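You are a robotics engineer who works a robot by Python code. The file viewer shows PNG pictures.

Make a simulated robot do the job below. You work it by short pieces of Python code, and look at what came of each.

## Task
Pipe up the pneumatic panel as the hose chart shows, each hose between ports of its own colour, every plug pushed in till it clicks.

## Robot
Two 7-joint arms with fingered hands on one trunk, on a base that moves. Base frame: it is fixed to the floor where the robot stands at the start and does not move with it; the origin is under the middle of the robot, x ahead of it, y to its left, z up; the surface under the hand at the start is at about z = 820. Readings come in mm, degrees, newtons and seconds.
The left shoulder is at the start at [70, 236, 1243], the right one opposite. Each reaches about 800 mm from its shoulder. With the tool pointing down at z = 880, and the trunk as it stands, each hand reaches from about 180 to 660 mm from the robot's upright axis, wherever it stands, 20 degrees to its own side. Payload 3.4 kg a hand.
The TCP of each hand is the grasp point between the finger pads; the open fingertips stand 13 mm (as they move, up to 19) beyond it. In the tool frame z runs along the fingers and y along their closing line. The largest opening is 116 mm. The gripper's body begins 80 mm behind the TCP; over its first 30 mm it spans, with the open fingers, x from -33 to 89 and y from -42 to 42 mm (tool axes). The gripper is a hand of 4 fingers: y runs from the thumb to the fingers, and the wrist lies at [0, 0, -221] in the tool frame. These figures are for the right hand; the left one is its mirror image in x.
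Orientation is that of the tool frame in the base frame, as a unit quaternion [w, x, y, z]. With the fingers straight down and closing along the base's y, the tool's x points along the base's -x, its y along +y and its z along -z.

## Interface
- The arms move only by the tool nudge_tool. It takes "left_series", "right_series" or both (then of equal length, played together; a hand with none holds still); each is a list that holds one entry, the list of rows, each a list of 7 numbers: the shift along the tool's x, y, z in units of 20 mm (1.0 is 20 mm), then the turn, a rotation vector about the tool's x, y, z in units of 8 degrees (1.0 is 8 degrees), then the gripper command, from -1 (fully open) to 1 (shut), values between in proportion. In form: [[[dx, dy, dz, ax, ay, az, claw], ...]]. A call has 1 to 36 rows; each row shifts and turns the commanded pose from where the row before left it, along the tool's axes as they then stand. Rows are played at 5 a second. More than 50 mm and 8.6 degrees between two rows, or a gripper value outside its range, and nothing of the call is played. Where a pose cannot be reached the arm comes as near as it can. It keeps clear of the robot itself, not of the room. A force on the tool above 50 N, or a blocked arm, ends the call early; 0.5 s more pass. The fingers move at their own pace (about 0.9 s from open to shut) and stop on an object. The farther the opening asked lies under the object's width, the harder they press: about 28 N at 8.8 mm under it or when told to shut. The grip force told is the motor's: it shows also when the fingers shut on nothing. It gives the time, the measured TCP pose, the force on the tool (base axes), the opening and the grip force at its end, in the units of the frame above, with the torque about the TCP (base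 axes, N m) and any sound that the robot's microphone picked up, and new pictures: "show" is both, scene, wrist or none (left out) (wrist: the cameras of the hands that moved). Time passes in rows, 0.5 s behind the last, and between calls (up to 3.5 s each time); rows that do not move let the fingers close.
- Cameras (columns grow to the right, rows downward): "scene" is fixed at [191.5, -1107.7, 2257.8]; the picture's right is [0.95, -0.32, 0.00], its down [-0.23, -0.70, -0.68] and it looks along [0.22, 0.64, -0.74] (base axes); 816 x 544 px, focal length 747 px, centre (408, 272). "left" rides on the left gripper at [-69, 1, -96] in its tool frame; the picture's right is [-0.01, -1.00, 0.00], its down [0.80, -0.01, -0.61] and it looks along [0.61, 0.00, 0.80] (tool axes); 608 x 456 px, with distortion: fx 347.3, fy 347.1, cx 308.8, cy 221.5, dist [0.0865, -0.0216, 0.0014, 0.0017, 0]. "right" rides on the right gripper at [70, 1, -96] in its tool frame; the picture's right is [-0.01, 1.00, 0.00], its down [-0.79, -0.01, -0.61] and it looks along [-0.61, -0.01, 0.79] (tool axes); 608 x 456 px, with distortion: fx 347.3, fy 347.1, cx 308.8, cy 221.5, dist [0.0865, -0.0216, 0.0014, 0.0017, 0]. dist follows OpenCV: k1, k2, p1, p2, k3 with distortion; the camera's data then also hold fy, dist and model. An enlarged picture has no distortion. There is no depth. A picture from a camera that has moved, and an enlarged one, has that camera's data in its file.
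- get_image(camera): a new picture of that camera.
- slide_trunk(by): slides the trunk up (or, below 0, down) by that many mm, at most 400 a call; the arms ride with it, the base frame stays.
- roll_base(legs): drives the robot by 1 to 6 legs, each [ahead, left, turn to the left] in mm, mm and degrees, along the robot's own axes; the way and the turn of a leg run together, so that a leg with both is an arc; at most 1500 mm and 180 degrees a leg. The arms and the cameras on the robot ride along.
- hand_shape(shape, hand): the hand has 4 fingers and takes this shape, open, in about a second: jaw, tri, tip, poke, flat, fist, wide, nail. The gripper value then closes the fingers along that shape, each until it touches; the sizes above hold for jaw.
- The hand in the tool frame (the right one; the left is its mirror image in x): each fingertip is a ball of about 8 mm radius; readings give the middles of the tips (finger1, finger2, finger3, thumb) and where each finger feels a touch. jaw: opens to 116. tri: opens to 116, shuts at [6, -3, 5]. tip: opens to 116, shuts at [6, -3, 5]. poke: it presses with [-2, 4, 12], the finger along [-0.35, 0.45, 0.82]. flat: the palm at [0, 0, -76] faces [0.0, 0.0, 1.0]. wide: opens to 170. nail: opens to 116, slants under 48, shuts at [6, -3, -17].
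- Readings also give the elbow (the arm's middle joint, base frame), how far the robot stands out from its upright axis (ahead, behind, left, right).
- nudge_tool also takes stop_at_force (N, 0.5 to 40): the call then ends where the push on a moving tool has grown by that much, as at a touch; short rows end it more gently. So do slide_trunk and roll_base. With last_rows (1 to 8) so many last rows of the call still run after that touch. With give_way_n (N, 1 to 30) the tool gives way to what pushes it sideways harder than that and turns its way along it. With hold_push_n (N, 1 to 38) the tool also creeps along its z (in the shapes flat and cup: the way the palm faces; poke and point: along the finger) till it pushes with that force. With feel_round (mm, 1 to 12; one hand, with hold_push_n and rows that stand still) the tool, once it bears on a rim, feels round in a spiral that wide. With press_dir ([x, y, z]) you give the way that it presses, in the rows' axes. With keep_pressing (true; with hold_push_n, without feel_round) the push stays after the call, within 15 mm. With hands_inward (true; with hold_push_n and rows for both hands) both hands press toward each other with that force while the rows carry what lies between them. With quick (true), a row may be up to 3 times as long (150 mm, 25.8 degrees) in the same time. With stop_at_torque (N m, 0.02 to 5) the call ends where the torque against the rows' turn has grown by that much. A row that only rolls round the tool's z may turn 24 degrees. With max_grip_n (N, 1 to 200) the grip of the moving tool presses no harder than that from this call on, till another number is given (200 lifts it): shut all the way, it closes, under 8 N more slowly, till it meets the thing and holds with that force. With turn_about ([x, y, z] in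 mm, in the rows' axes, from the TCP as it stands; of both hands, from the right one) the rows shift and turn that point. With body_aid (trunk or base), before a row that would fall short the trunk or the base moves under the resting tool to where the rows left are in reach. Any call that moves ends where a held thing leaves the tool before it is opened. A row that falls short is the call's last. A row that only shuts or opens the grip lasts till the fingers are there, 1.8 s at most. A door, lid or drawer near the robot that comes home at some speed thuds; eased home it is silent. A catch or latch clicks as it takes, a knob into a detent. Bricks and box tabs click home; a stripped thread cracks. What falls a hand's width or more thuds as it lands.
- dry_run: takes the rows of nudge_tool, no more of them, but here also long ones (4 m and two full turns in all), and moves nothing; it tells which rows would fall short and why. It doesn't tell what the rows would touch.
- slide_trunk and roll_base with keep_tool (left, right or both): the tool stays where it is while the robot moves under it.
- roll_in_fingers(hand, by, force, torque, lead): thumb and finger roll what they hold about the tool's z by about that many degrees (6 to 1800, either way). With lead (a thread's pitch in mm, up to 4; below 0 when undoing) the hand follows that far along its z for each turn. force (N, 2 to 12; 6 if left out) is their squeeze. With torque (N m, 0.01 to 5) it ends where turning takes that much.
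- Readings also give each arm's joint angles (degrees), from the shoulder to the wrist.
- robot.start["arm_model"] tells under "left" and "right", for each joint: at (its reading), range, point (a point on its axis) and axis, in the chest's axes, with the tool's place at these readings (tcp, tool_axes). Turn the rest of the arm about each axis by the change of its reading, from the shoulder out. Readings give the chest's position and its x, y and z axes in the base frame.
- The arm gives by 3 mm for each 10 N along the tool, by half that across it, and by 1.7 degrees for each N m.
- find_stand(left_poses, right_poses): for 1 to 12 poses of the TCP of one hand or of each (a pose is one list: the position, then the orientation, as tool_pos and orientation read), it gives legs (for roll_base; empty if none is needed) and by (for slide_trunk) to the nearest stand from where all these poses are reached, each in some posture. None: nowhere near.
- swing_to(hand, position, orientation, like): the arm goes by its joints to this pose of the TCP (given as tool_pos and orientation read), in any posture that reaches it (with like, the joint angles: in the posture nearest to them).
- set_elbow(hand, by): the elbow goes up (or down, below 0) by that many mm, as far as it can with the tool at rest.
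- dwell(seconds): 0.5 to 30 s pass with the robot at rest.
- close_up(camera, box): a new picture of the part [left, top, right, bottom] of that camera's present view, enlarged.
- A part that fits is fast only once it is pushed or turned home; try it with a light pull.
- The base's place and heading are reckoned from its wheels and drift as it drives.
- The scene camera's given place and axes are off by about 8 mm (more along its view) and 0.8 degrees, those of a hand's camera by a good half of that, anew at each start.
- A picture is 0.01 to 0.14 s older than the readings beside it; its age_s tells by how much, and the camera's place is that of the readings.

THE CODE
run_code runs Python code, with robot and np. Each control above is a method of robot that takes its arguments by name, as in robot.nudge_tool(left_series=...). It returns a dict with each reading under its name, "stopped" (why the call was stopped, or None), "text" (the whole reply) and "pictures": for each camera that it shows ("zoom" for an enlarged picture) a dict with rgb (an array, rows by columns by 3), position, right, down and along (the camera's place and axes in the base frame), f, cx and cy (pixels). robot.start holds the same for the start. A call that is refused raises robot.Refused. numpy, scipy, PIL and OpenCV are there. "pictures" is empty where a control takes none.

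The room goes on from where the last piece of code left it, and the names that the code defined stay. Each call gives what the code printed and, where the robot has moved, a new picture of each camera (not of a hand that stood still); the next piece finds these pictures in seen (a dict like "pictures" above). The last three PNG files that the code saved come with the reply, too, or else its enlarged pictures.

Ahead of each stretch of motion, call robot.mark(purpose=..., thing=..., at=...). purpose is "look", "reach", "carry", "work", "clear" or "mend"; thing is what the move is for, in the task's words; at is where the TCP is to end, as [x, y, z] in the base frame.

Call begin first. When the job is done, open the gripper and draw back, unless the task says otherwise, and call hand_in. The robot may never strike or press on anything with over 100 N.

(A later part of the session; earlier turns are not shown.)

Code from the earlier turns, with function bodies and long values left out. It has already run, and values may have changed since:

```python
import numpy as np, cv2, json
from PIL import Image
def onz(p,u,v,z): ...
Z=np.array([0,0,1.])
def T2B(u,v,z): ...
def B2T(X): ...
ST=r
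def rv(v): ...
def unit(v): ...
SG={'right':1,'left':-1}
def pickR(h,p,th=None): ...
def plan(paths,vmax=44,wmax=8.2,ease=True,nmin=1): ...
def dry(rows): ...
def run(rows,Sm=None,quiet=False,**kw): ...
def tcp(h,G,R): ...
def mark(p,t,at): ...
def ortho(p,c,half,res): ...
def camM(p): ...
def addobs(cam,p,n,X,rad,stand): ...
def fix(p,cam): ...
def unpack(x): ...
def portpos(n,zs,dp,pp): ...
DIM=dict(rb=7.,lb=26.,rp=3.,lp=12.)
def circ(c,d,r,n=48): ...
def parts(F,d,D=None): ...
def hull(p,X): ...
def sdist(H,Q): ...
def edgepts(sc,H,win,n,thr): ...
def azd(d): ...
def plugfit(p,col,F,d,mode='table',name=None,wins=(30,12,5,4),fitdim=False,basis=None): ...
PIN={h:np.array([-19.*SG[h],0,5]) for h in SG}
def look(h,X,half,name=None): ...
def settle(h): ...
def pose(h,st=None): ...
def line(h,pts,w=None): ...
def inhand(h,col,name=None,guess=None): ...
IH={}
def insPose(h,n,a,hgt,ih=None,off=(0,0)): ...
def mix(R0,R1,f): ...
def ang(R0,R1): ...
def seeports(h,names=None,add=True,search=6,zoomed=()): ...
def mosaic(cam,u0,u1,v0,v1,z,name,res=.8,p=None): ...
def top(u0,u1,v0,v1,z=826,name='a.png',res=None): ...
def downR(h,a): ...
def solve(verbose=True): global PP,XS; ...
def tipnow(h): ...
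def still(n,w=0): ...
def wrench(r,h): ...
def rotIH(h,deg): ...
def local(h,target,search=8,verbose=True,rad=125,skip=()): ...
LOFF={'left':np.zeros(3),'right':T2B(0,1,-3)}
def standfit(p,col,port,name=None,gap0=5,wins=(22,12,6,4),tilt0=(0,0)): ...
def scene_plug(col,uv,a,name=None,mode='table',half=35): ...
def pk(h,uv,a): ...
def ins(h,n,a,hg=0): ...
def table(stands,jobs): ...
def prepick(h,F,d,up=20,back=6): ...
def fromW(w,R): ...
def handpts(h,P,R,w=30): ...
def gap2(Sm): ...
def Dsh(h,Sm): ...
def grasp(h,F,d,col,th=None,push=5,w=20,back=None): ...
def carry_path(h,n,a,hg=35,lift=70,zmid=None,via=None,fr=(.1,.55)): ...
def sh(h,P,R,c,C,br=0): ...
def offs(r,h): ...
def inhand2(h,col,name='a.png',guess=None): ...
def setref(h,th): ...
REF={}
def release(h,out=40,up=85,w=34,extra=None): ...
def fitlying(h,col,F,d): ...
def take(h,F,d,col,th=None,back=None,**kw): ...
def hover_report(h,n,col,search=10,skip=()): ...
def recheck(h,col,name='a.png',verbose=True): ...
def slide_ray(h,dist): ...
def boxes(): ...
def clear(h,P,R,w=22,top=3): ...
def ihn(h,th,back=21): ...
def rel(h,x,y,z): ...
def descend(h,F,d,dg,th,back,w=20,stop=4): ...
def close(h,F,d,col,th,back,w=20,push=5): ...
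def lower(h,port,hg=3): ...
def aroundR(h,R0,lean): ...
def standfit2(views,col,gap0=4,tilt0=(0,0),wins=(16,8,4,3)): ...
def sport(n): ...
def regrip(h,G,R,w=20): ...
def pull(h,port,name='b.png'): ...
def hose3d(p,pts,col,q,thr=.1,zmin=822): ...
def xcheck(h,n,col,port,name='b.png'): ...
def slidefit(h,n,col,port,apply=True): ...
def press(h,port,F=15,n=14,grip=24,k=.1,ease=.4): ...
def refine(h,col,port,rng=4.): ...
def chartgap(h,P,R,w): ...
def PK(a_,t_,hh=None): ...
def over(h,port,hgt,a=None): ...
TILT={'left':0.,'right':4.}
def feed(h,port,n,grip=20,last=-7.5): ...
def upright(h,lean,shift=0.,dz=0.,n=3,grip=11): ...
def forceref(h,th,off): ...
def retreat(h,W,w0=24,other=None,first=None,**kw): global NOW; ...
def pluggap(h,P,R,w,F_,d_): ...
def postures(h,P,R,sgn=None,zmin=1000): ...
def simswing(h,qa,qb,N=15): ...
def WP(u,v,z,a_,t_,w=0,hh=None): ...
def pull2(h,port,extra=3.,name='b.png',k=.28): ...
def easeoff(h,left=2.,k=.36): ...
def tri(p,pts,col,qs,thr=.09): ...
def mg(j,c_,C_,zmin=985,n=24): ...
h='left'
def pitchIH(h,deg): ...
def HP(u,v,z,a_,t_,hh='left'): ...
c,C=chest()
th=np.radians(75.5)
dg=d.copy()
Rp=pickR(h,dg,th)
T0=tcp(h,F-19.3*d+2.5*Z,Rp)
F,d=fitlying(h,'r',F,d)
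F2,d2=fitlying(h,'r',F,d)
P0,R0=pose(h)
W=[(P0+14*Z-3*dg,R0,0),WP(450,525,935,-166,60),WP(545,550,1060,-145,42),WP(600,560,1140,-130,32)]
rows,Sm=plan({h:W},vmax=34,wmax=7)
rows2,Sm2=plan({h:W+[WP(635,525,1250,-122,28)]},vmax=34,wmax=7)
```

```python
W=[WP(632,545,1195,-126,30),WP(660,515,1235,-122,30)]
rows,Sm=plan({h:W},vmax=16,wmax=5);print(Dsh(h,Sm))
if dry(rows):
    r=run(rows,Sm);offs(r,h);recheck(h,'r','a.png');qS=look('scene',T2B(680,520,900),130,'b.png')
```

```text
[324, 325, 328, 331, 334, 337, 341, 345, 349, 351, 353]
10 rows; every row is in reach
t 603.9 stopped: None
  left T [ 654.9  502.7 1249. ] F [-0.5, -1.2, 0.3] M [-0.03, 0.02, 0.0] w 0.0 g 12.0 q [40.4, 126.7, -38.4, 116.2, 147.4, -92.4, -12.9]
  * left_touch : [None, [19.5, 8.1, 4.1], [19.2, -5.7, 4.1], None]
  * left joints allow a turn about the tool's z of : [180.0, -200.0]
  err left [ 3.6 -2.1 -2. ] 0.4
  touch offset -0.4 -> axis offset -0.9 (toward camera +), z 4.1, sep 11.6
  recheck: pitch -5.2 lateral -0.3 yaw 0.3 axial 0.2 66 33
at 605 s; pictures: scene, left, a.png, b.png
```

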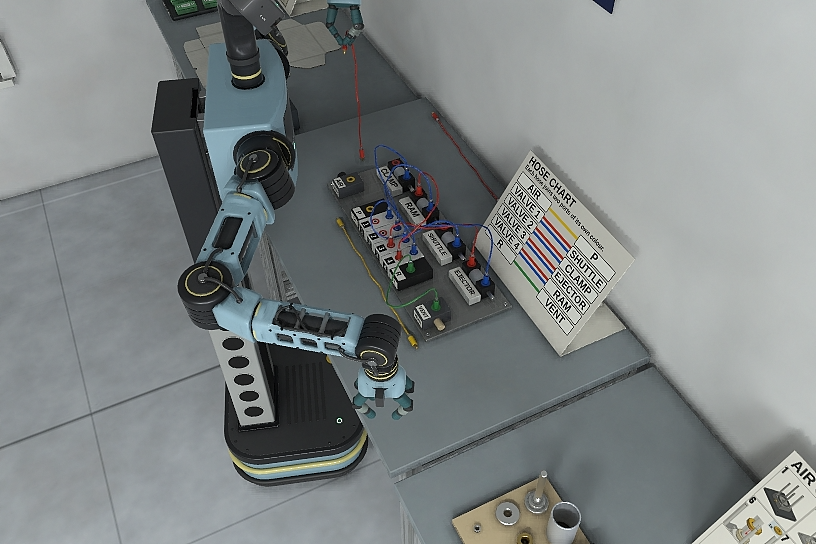

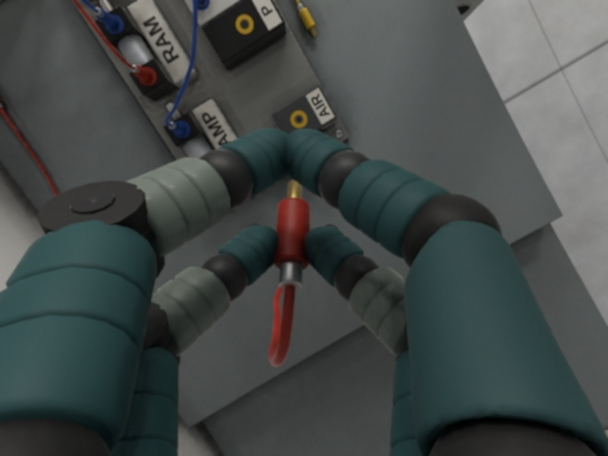

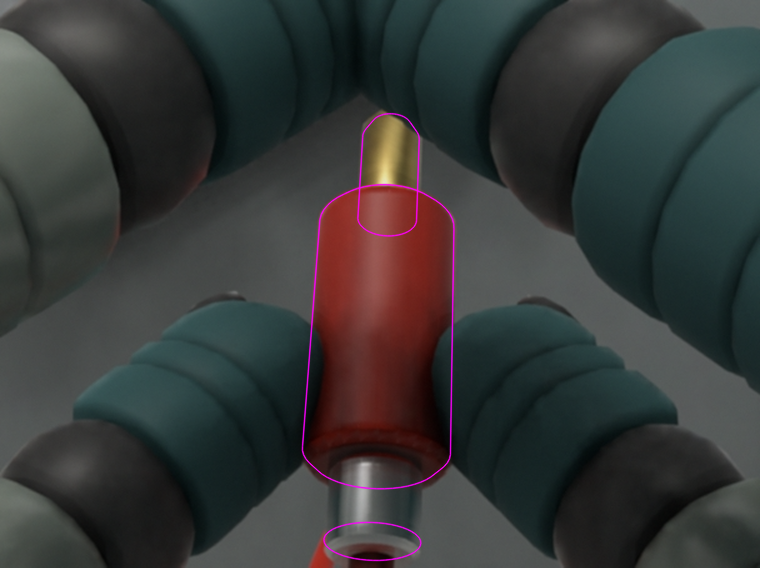

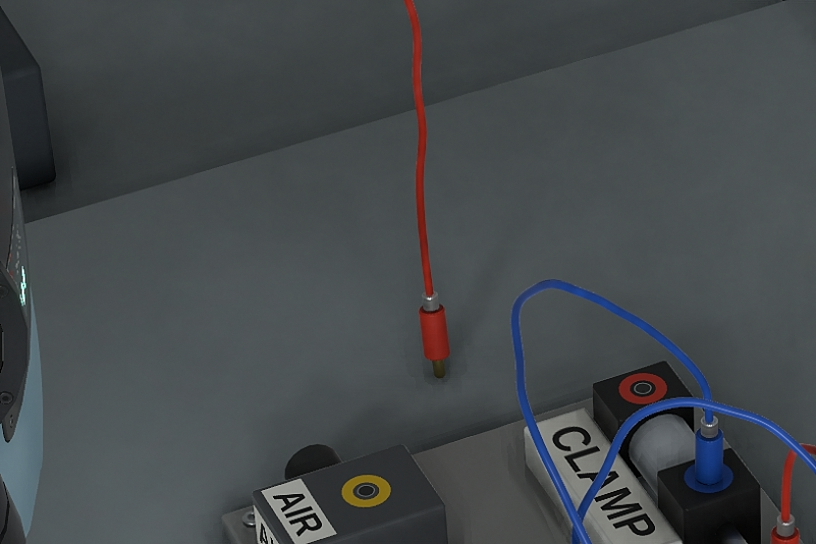

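```python
for z_ in(821,835,850):print(z_,B2T(onz(qS,439,377,z_)))
n='V1r';Ft,dt=IH[h];print(np.degrees(np.arctan2(dt[2],dt[0]*SG[h])))
W=[WP(610,560,1195,-122,33),WP(545,585,1100,-125,40),WP(515,560,1000,-132,42)]
rows,Sm=plan({h:W},vmax=24,wmax=5);print(Dsh(h,Sm));dry(rows)
```

```text
821 [696.2 535.5 821. ]
835 [689.7 519.4 835. ]
850 [682.7 502.1 850. ]
69.95044712993672
[355, 352, 347, 342, 337, 333, 330, 329, 328, 329, 329, 328, 327, 327, 328, 329]
15 rows; every row is in reach
at 605 s; pictures: scene
```

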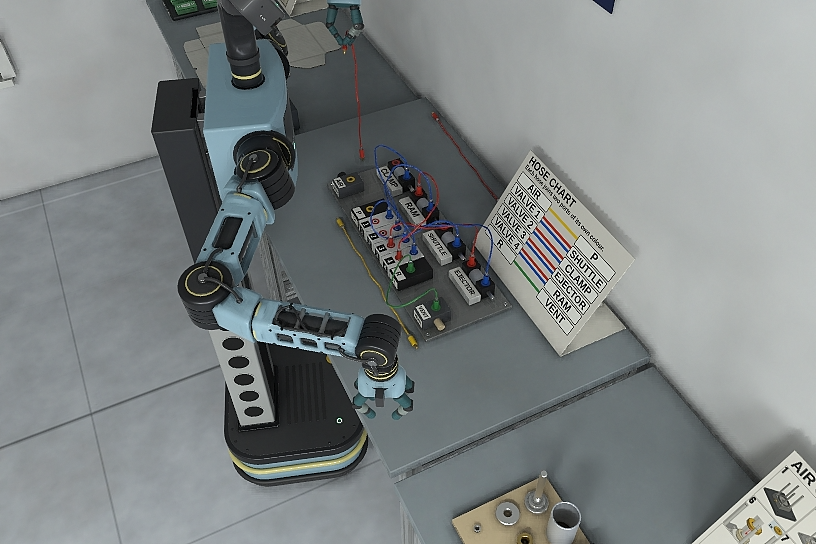

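```python
W=[WP(618,520,1195,-122,34),WP(560,532,1110,-125,40),WP(525,520,1005,-132,42)]
rows,Sm=plan({h:W},vmax=24,wmax=5);print(Dsh(h,Sm))
if dry(rows):
    mark('mend','lay the loose red plug on the free table',Sm[h][0][-1])
    r=run(rows,Sm);offs(r,h);recheck(h,'r','a.png');qS=look('scene',T2B(640,500,880),130,'b.png')
```

```text
[355, 347, 332, 320, 311, 305, 301, 299, 297, 296, 297, 300, 304, 306]
13 rows; every row is in reach
t 608.5 stopped: None
  left T [ 516.2  514.2 1024.7] F [-0.4, 0.5, -0.1] M [-0.01, 0.0, 0.02] w 0.0 g 12.6 q [49.4, 122.4, -95.0, 128.3, 126.0, -66.9, -41.2]
  * left_touch : [None, [18.9, 8.0, 4.6], [18.8, -4.7, 4.1], None]
  * left joints allow a turn about the tool's z of : [140.0, -240.0]
  err left [-1.4 -0.   2. ] 0.1
  touch offset 0.1 -> axis offset 0.3 (toward camera +), z 4.3, sep 11.6
  recheck: pitch -4.7 lateral -0.3 yaw 0.6 axial -0.2 65 32
at 608 s; pictures: scene, left, a.png, b.png
```

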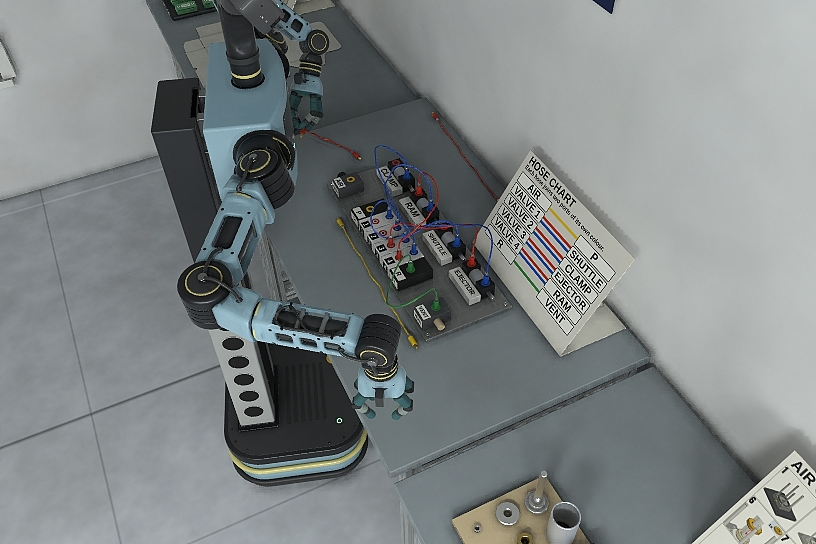

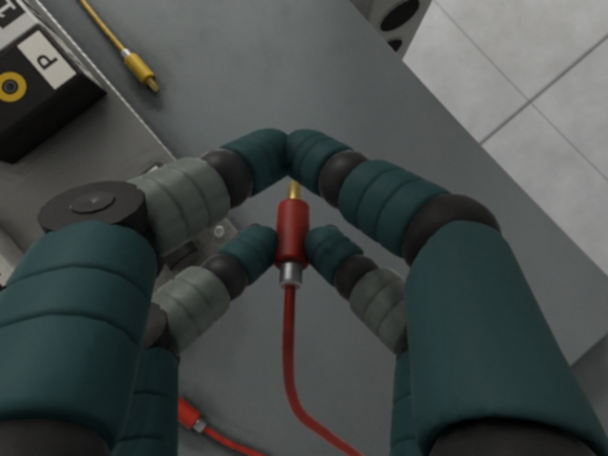

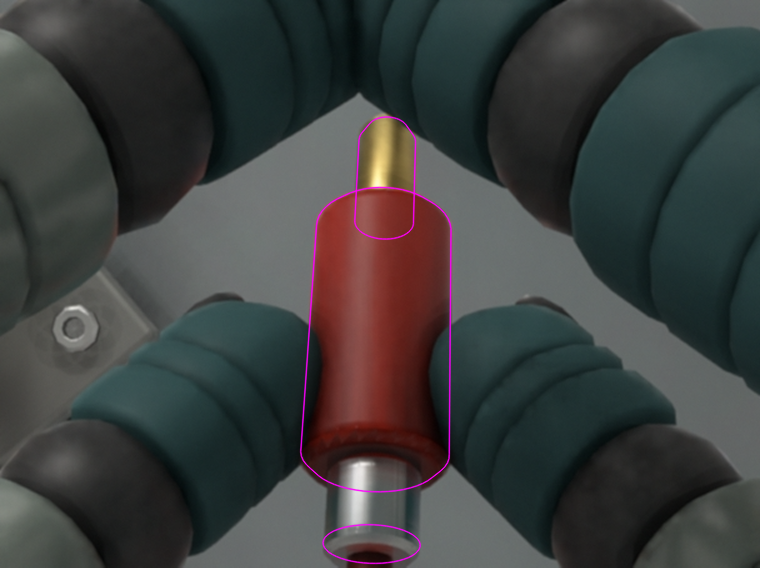

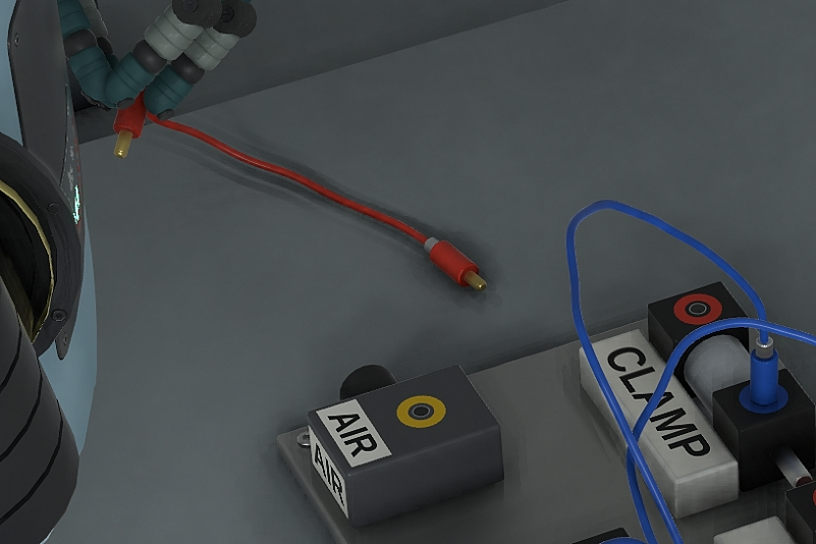

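```python
LOFF[h]=T2B(-1.1,-3.1,-3.8)-T2B(0,0,0)
Ft,dt=IH[h];Q=rv(np.array([0,-np.radians(3)*SG[h],0]));ih=(PIN[h]+Q@(Ft-PIN[h]),Q@dt)
Pi,Ri=insPose(h,n,-160,36,ih);Pi=Pi+LOFF[h]
W2=[WP(555,425,950,-145,32),WP(575,328,934,-156,15),WP(592,262,932,-160,-5),(Pi,Ri,0)]
rows,Sm=plan({h:W2},vmax=28,wmax=6.5);print(Dsh(h,Sm));print([clear(h,p,r,10,1)[0][:2] for p,r in zip(*Sm[h][:2])])
if dry(rows):
    mark('carry','red hose plug to valve 1 red port',Pi)
    r=run(rows,Sm);offs(r,h);print(B2T(np.array(ST['left_elbow'])))
    port=hover_report(h,n,'r');qS=look('scene',T2B(640,400,880),150,'b.png')
```

```text
[305, 301, 295, 290, 286, 280, 272, 268, 268, 268, 271, 279, 290, 301, 308]
[(148, 'AIR'), (135, 'AIR'), (111, 'AIR'), (92, 'AIR'), (79, 'AIR'), (71, 'AIR'), (65, 'AIR'), (66, 'AIR'), (60, 'valves'), (56, 'valves'), (55, 'plugV1b'), (44, 'plugV1b'), (37, 'plugV1b'), (35, 'plugV1b'), (34, 'plugV1b')]
14 rows; every row is in reach
t 612.5 stopped: None
  left T [580.9 225.5 932. ] F [0.0, 0.4, 0.3] M [-0.01, 0.01, -0.01] w 0.0 g 11.9 q [50.6, 31.7, -97.2, 128.6, 34.7, -101.9, 46.3]
  * left_touch : [None, [18.8, 7.1, 4.4], [19.1, -5.2, 4.9], None]
  * left joints allow a turn about the tool's z of : [260.0, -200.0]
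  err left [ 1.4  0.2 -0.5] 0.1
  touch offset 0.0 -> axis offset 0.1 (toward camera +), z 4.7, sep 12.1
[ 641.1  485.7 1163.7]
  recheck: pitch -5.9 lateral -0.6 yaw 0.7 axial 0.0 66 30
  local shift [-0.7 -3.9 -3.5] rot [ 0.  0. -0.] [('V1r', 35, 0.2, 11.42), ('V2r', 72, 0.1, 11.39)]
  port - tip [  1.2  -0.5 -35.1] dir [ -6.7  -2.6 -99.7]
at 613 s; pictures: scene, left, a.png, b.png
```

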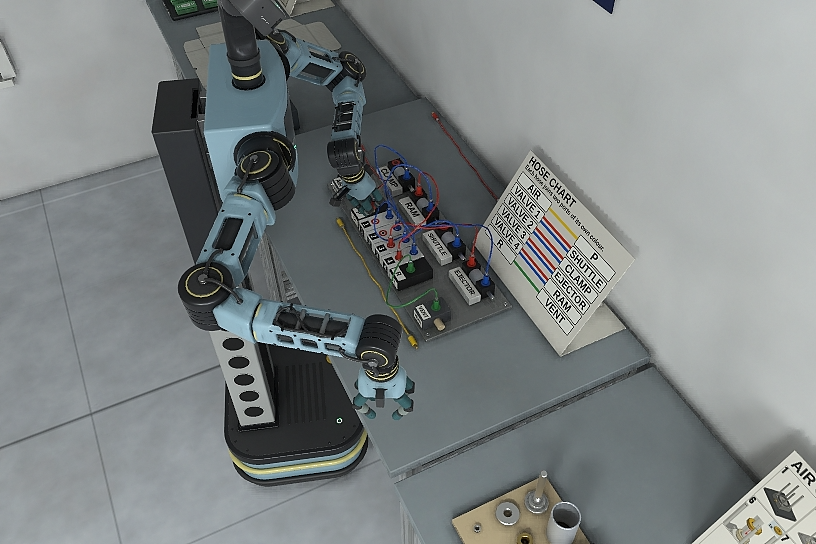

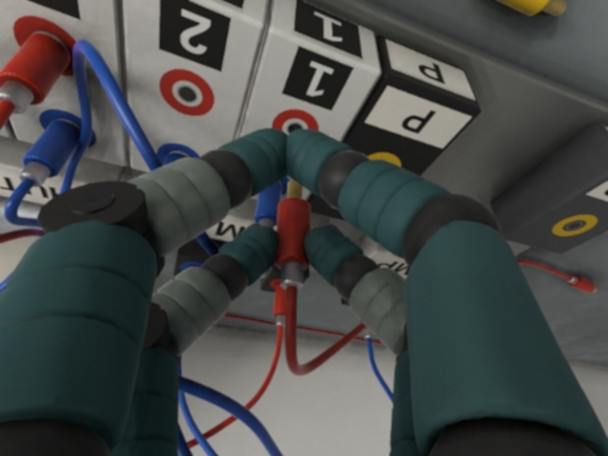

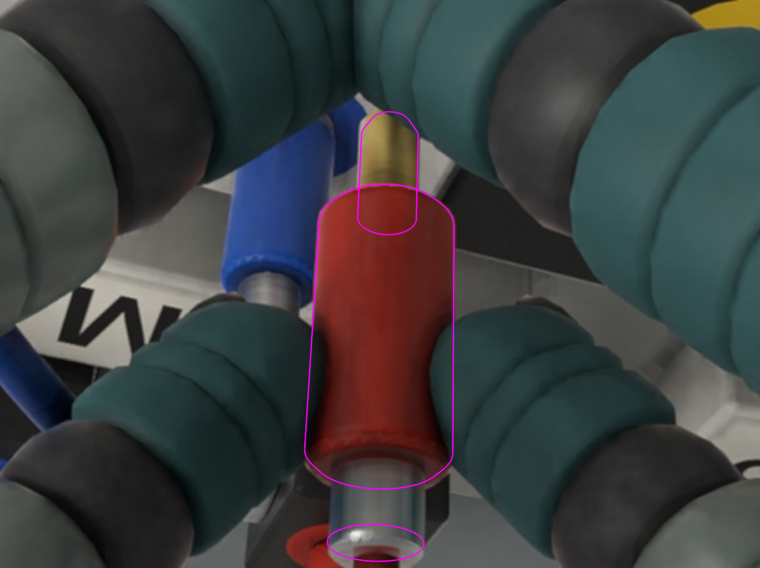

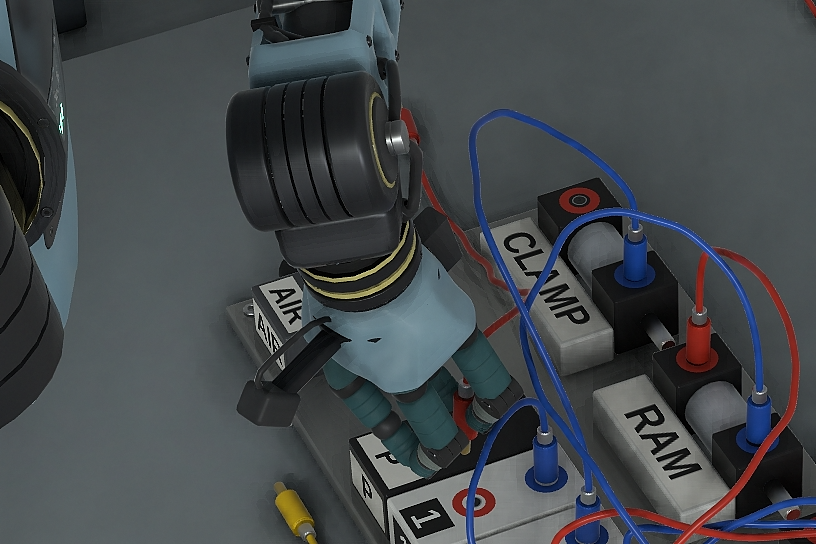

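```python
p=fix(seen['left'],'left');Fq=onz(p,592,287,824);dq=unit(Fq-onz(p,574,280,824));print(B2T(Fq),azd(dq))
q=look(h,Fq-13*dq,30);Fq,dq,nn=plugfit(q,'r',Fq,dq,'table','a.png',wins=(30,15,8,4));print(B2T(Fq),azd(dq),nn)
qq=look('scene',Fq,35,'b.png')
print('rear by scene',B2T(onz(qS,415,143,826.5)))
for t_ in(70,66,62,58):
    print(t_,[(a_,clear(h,tcp(h,Fq-19*dq+2*Z,PK(a_,t_))-LOFF[h]*[1,1,0],PK(a_,t_),20,1)[0][:2],mg((h,tcp(h,Fq-19*dq+2*Z,PK(a_,t_)),PK(a_,t_)),c,C,975,24)) for a_ in azd(dq)+np.array([-18,-9,0,9,18]).round()])
```

```text
[722.1 607.8 824. ] 81.15135518225632
[723.4 603.9 824. ] 78.64534555446794 (81, 0)
rear by scene [715.5 568.4 826.5]
70 [(np.float64(60.64534555446794), (-2, 'AIR'), 14), (np.float64(69.64534555446794), (3, 'AIR'), 14), (np.float64(78.64534555446794), (-8, 'CLlabel'), 14), (np.float64(87.64534555446794), (-11, 'CLlabel'), 14), (np.float64(96.64534555446794), (-24, 'plugCLb'), 14)]
66 [(np.float64(60.64534555446794), (10, 'AIR'), 14), (np.float64(69.64534555446794), (15, 'CLlabel'), 13), (np.float64(78.64534555446794), (-1, 'CLlabel'), 16), (np.float64(87.64534555446794), (-2, 'CLlabel'), 18), (np.float64(96.64534555446794), (-10, 'plugCLb'), 18)]
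62 [(np.float64(60.64534555446794), (22, 'AIR'), 18), (np.float64(69.64534555446794), (20, 'CLlabel'), 17), (np.float64(78.64534555446794), (8, 'CLlabel'), 16), (np.float64(87.64534555446794), (8, 'CLlabel'), 15), (np.float64(96.64534555446794), (0, 'CL'), 18)]
58 [(np.float64(60.64534555446794), (28, 'AIR'), 22), (np.float64(69.64534555446794), (26, 'CLlabel'), 21), (np.float64(78.64534555446794), (18, 'CLlabel'), 20), (np.float64(87.64534555446794), (17, 'CLlabel'), 19), (np.float64(96.64534555446794), (8, 'CL'), 18)]
at 613 s; pictures: a.png, b.png
```

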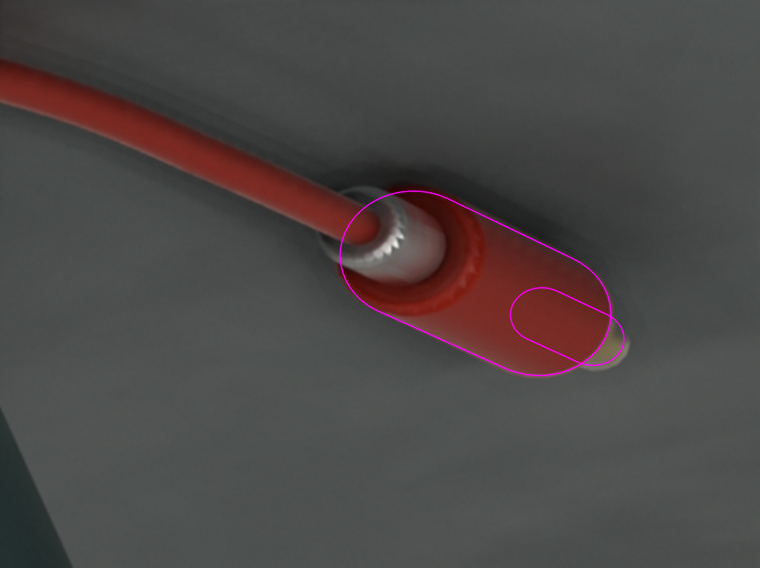

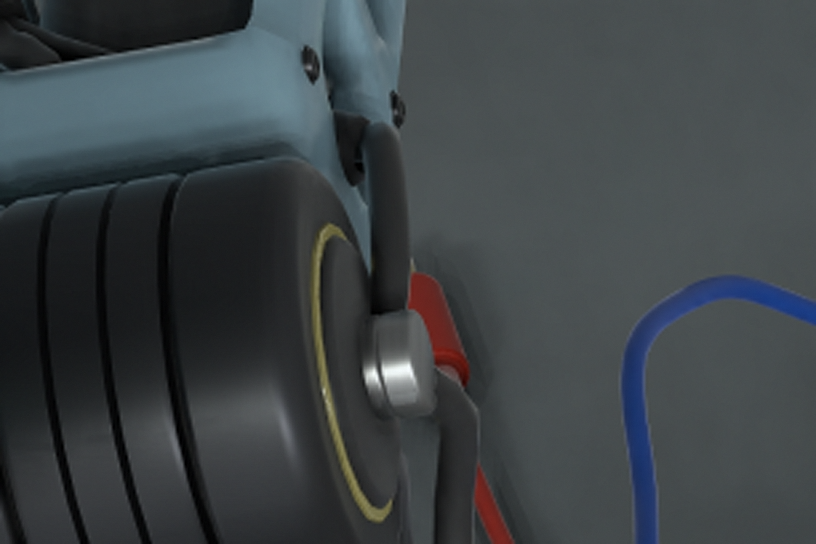

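```python
TILT[h]=4.;slide_ray(h,-2.)
r=lower(h,port,6);offs(r,h)
def rings(h,n,port,ms,half=62,name='c.png'):
    q=look(h,port+5*Z,half);im=cv2.resize(q['rgb'],None,fx=1.6,fy=1.6,interpolation=cv2.INTER_CUBIC)
    for m in ms:
        for rr in(11.4,3.4):
            H=hull(q,circ(PP[m]+port-PP[n],Z,rr));cv2.polylines(im,[np.round((H+.5)*1.6*16-8).astype(np.int32)],True,(0,255,0),1,cv2.LINE_AA,4)
    Image.fromarray(im).save(name)
pr=refine(h,'r',port)
s_=slidefit(h,n,'r',port,apply=False);print('lean',np.degrees(np.arccos(-pose(h)[1][2,2])),B2T(port-tipnow(h)[0]),ST['left_joint angles'])
rings(h,n,port,('V1r','V2r','V3r','P','V2b','V1b'))
```

```text
err left [-1.1 -0.1 -0.1] 0.0
  port - tip [ 1.1  0.1 -5.9] [-0.5, -1.0, 0.4]
  touch offset -0.1 -> axis offset -0.2 (toward camera +), z 3.8, sep 12.1
  ring shift u -0.9 v -0.4, area 18 mm2, spread u 0.4 v 0.7
  slide -0.2 (range -1.0..0.5)
lean 16.726841155095627 [ 1.1  0.1 -5.9] [48.6, 31.3, -99.5, 123.8, 31.3, -97.6, 45.5]
at 614 s; pictures: scene, left, b.png, a.png, c.png
```

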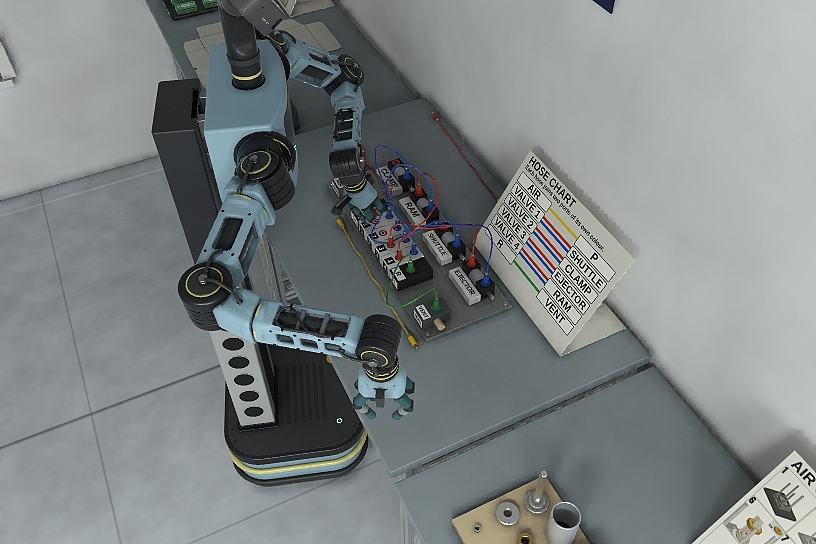

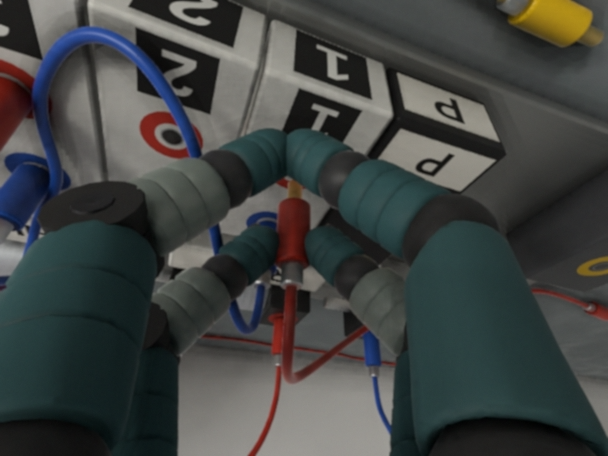

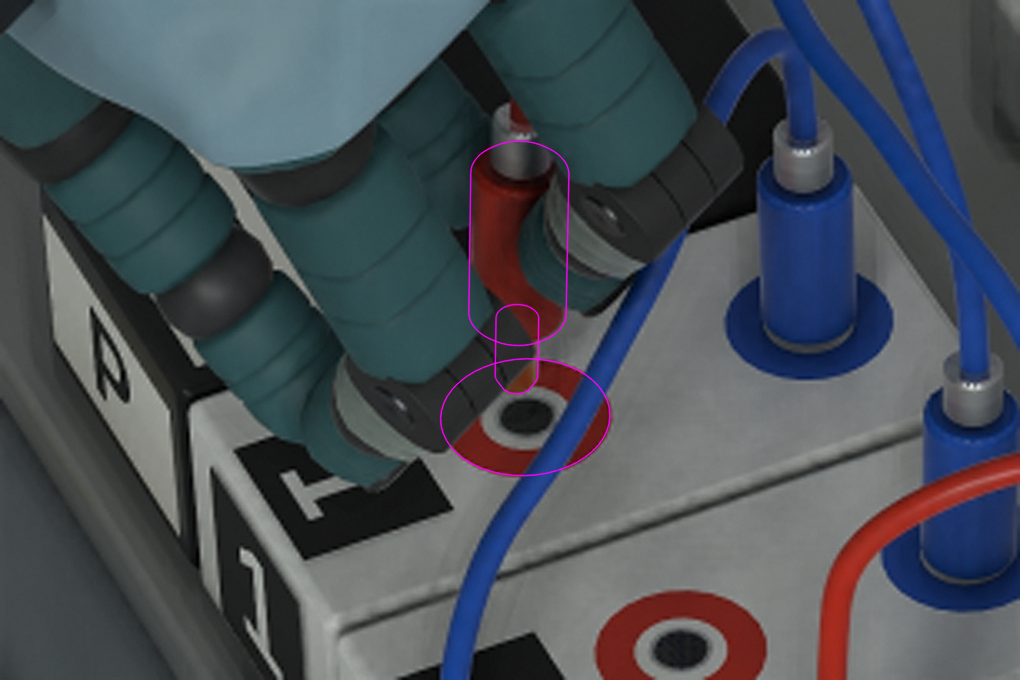

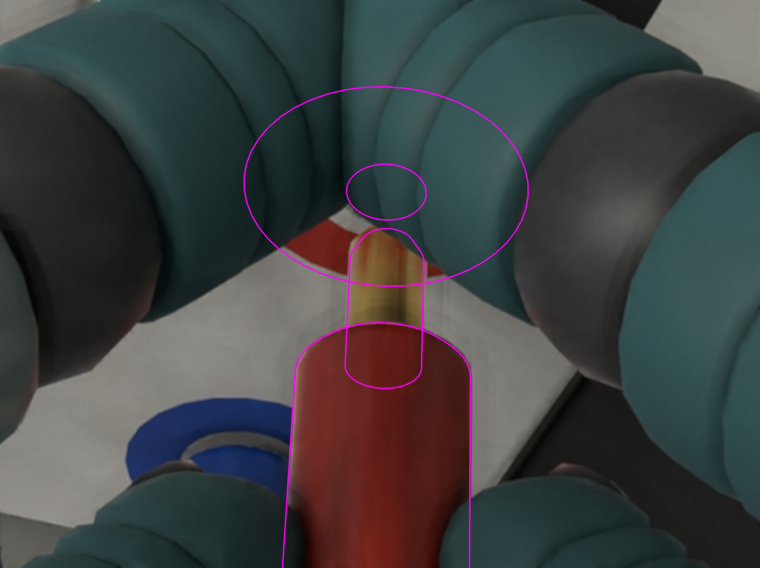

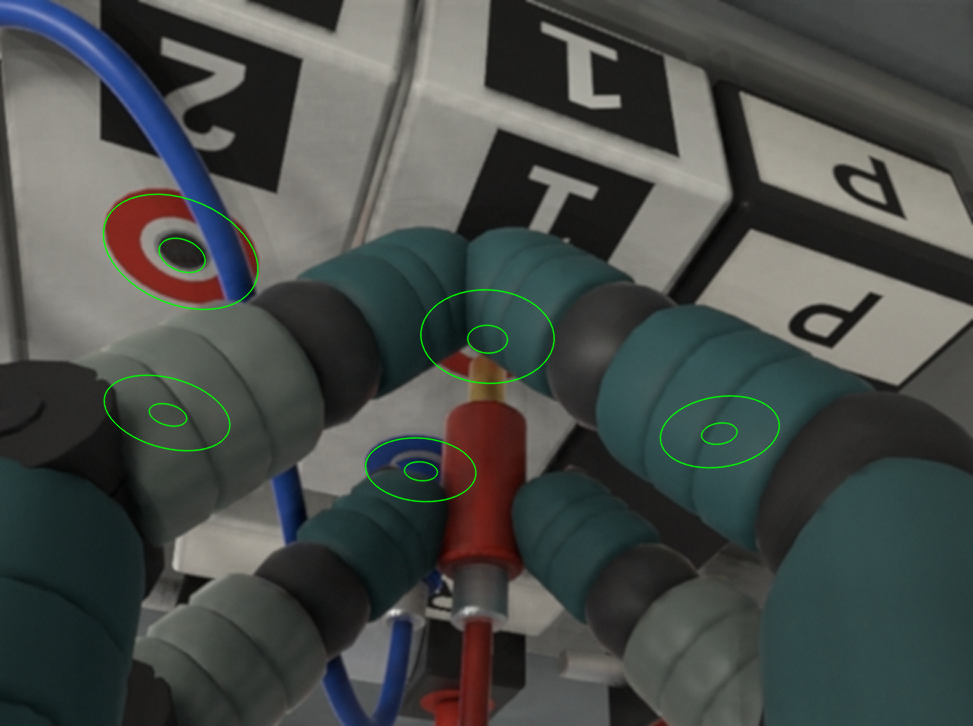

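```python
port=pr;slide_ray(h,-1.2);print(B2T(port-tipnow(h)[0]))
r,e=feed(h,port,n,grip=13,last=-6.5)
q=look('scene',PP[n]+10*Z,26,'b.png');print('lean',np.degrees(np.arccos(-pose(h)[1][2,2])))
```

```text
[ 1.1 -0.  -6.8]
t 615.8 stopped: stopped in row 6 (left hand): the force on the tool changed by as much as was asked; the commanded pose now lies on the row's line, as far along as the tool got
  left T [582.6 224.6 890.3] F [-0.1, -1.2, -0.3] M [-0.03, -0.01, -0.03] w 0.4 g 12.7 q [47.8, 31.2, -100.2, 122.1, 30.1, -95.9, 45.2]
  * left_touch : [None, [19.3, 7.2, 4.2], [18.6, -5.0, 4.3], None]
  * left joints allow a turn about the tool's z of : [260.0, -200.0]
  * stopped in row 6 (left hand) : the force on the tool changed by as much as was asked; the commanded pose now lies on the row's line, as far along as the tool got
  touch offset 0.0 -> axis offset 0.1 (toward camera +), z 4.2, sep 12.1
  tip - port [ 0.9 -0.8 -3.6]
lean 16.737210591503587
at 616 s; pictures: scene, left, a.png, b.png
```

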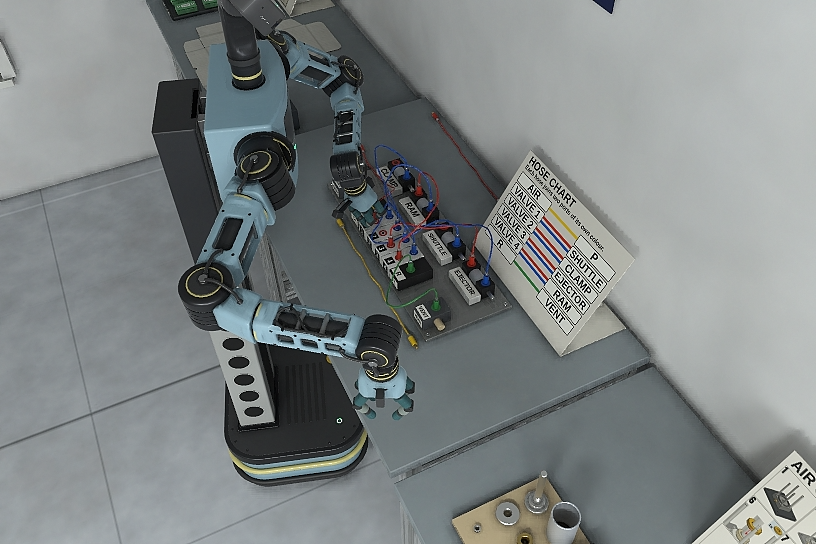

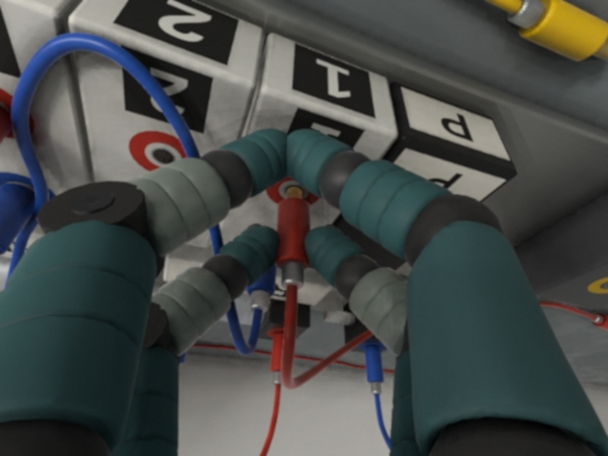

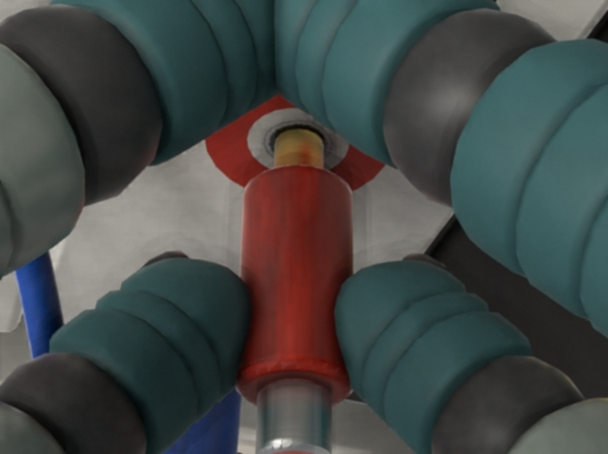

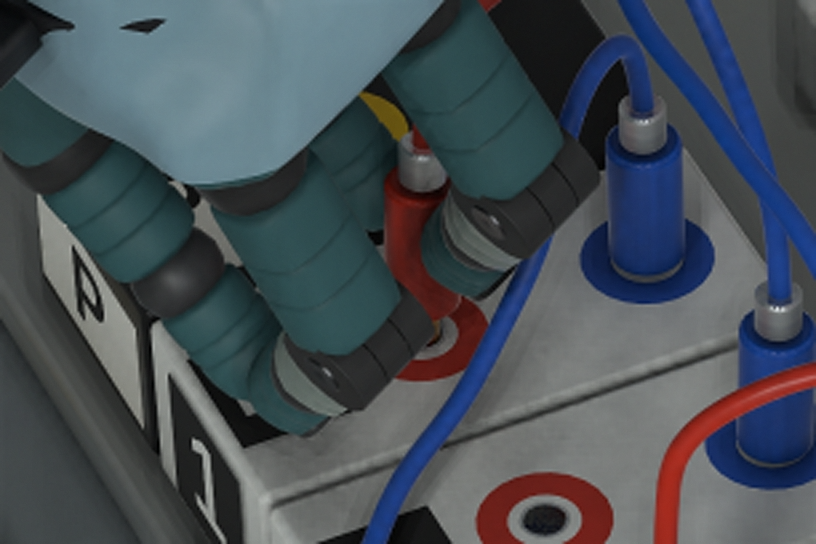

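```python
r=upright(h,8,shift=1.5,dz=-1.6)
P,R=pose(h);print('pinch - port',B2T(P+R@PIN[h]-port));look(h,port+15*Z,26,'a.png');q=look('scene',PP[n]+10*Z,26,'b.png')
```

```text
t 616.9 stopped: None
  left T [583.9 222.9 892.4] F [1.4, 1.5, 3.4] M [-0.01, -0.1, 0.0] w 0.0 g 11.1 q [48.0, 35.6, -95.8, 122.6, 38.1, -89.4, 40.1]
  * left_touch : [None, [18.9, 6.8, 4.0], [19.3, -5.1, 3.9], None]
  * left joints allow a turn about the tool's z of : [250.0, -200.0]
  touch offset -0.1 -> axis offset -0.2 (toward camera +), z 4.0, sep 12.1
lean 8.307179823875666
pinch - port [ 3.   1.8 23.9]
at 617 s; pictures: scene, left, a.png, b.png
```

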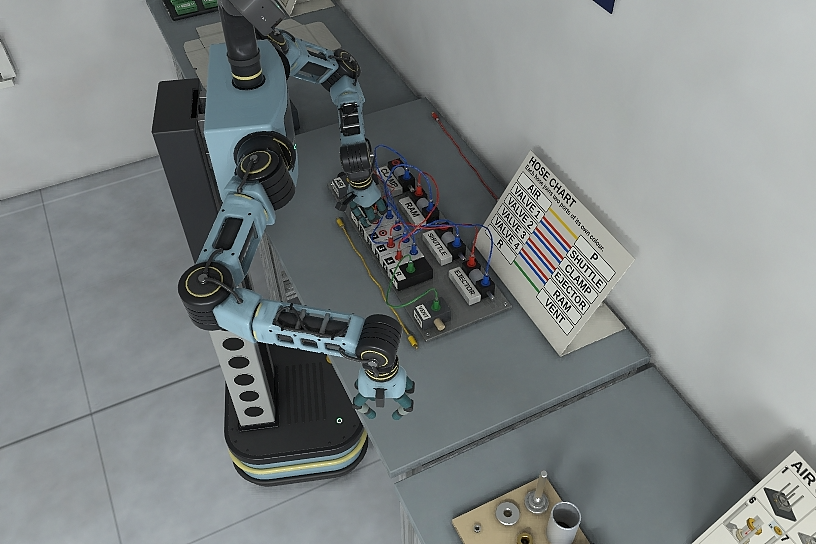

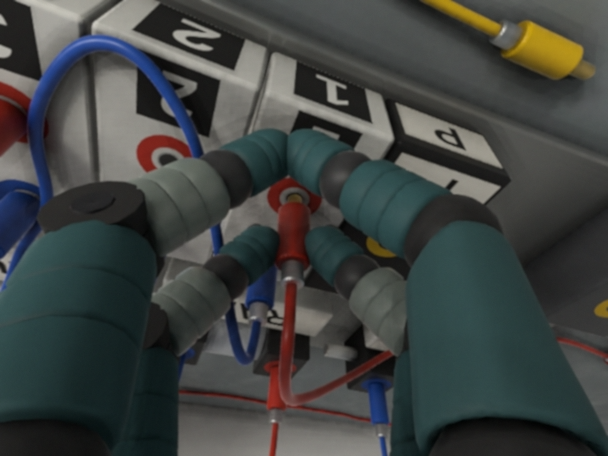

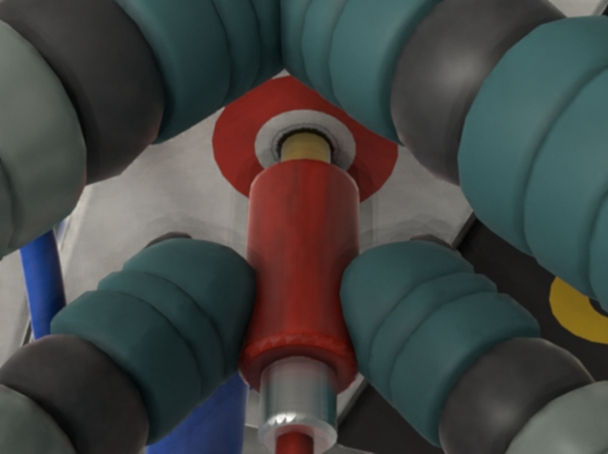

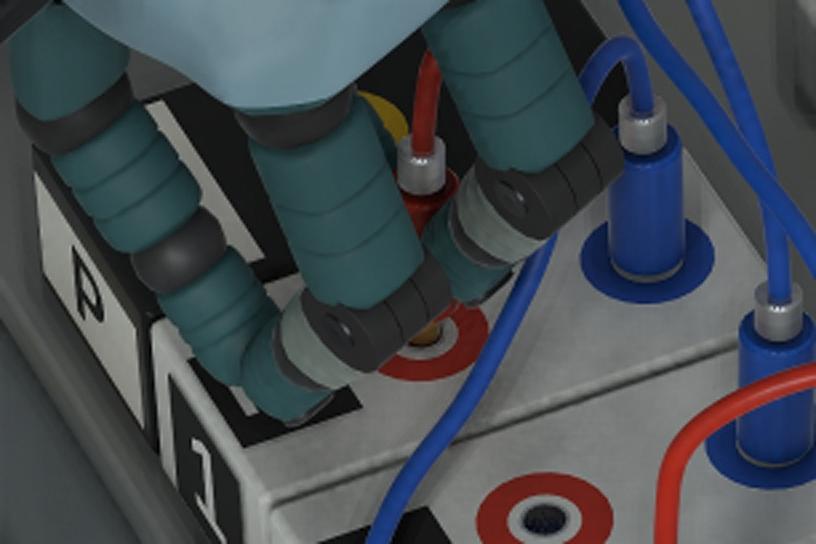

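```python
TILT[h]=0.;P,R=pose(h);dt=R.T@(-Z);tipw=port-5*Z;IH[h]=REF[h]=(R.T@(tipw-P)-DIM['lp']*dt,dt)
r=press(h,port,F=21,grip=28,k=0,n=13);print(r.get('heard'))
```

```text
t 619.7 stopped: None
  left T [582.2 222.7 883.2] F [-0.1, -0.4, 20.9] M [0.14, -0.41, 0.0] w 0.8 g 28.2 q [47.2, 35.2, -96.5, 121.2, 36.4, -88.4, 40.0]
  * left_mean force : [-0.1, -0.23, 14.67]
  * left_touch : [None, [19.2, 6.7, 4.7], [19.0, -4.2, 3.7], None]
  * right_mean force : [0.16, -0.15, -0.04]
  * left joints allow a turn about the tool's z of : [250.0, -200.0]
  * heard : snap
  touch offset -0.1 -> axis offset -0.2 (toward camera +), z 4.2, sep 10.2
  tip - port [  0.3  -0.  -13.3]
snap
at 620 s; pictures: scene, left, a.png
```

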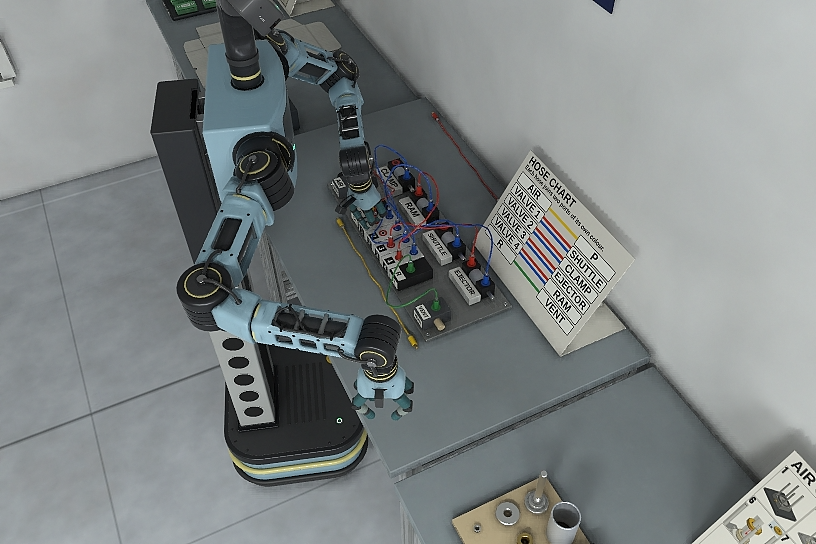

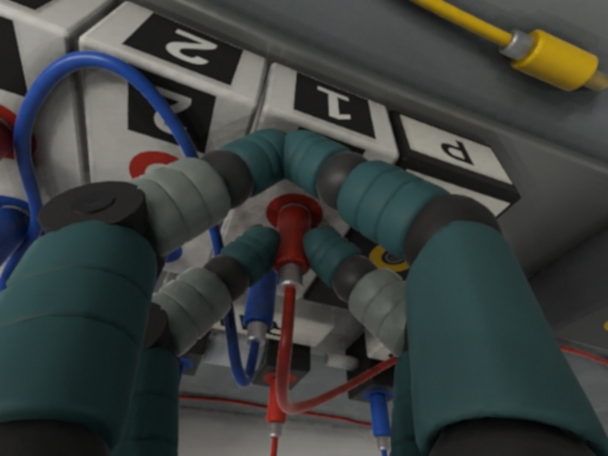

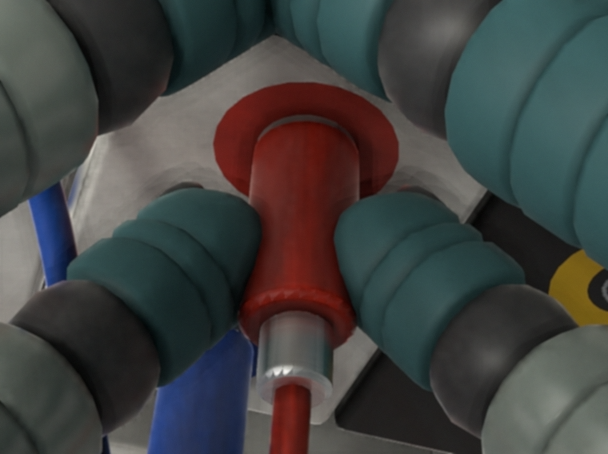

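```python
r=easeoff(h,left=1.);r=pull(h,port)
qS=look('scene',T2B(640,330,900),130,'a.png')
```

```text
eased [-1.0, -2.0, 2.8]
  pull: [-0.73, -1.41, -2.95] [-0.5, -0.2, -2.6] None tip - port [ -1.   -0.3 -12.7]
at 622 s; pictures: scene, b.png, a.png
```

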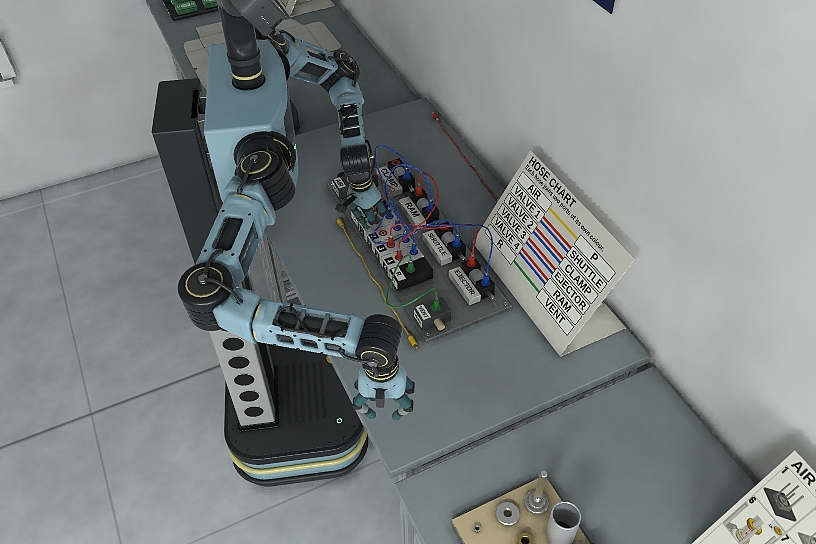

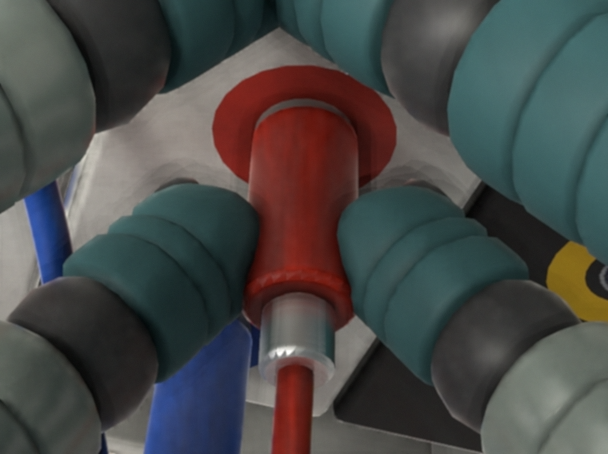

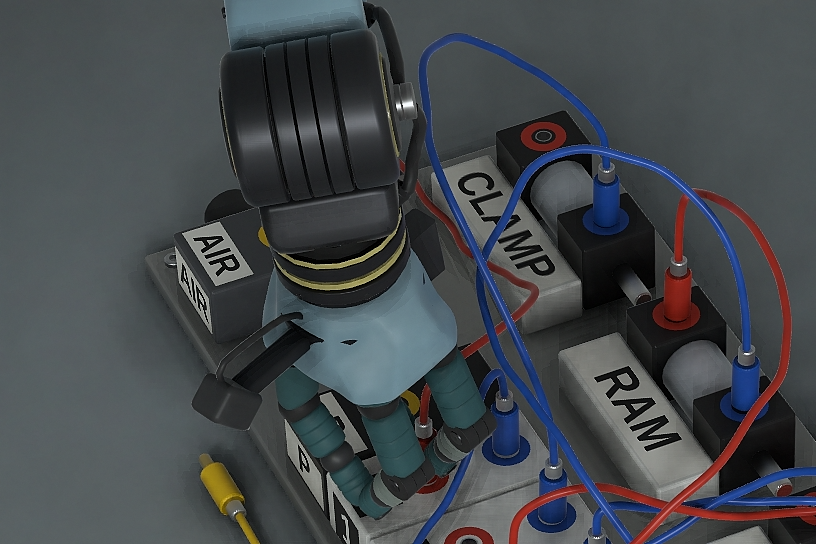

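```python
r=press(h,port,F=24,grip=30,k=0,n=9);print(r.get('heard'))
```

```text
t 624.1 stopped: None
  left T [581.9 222.6 882. ] F [-0.5, 0.7, 23.3] M [0.24, -0.41, 0.03] w 0.9 g 27.6 q [46.8, 35.0, -96.5, 121.1, 35.8, -88.6, 40.2]
  * left_mean force : [-0.78, 0.39, 18.81]
  * left_touch : [None, [19.1, 7.3, 3.4], [18.7, -7.1, 4.4], None]
  * right_mean force : [-0.09, -0.06, 0.15]
  * left joints allow a turn about the tool's z of : [250.0, -200.0]
  touch offset 0.1 -> axis offset 0.3 (toward camera +), z 3.9, sep 11.4
  tip - port [ -2.4  -0.4 -14.2]
None
at 624 s; pictures: scene, left, a.png
```

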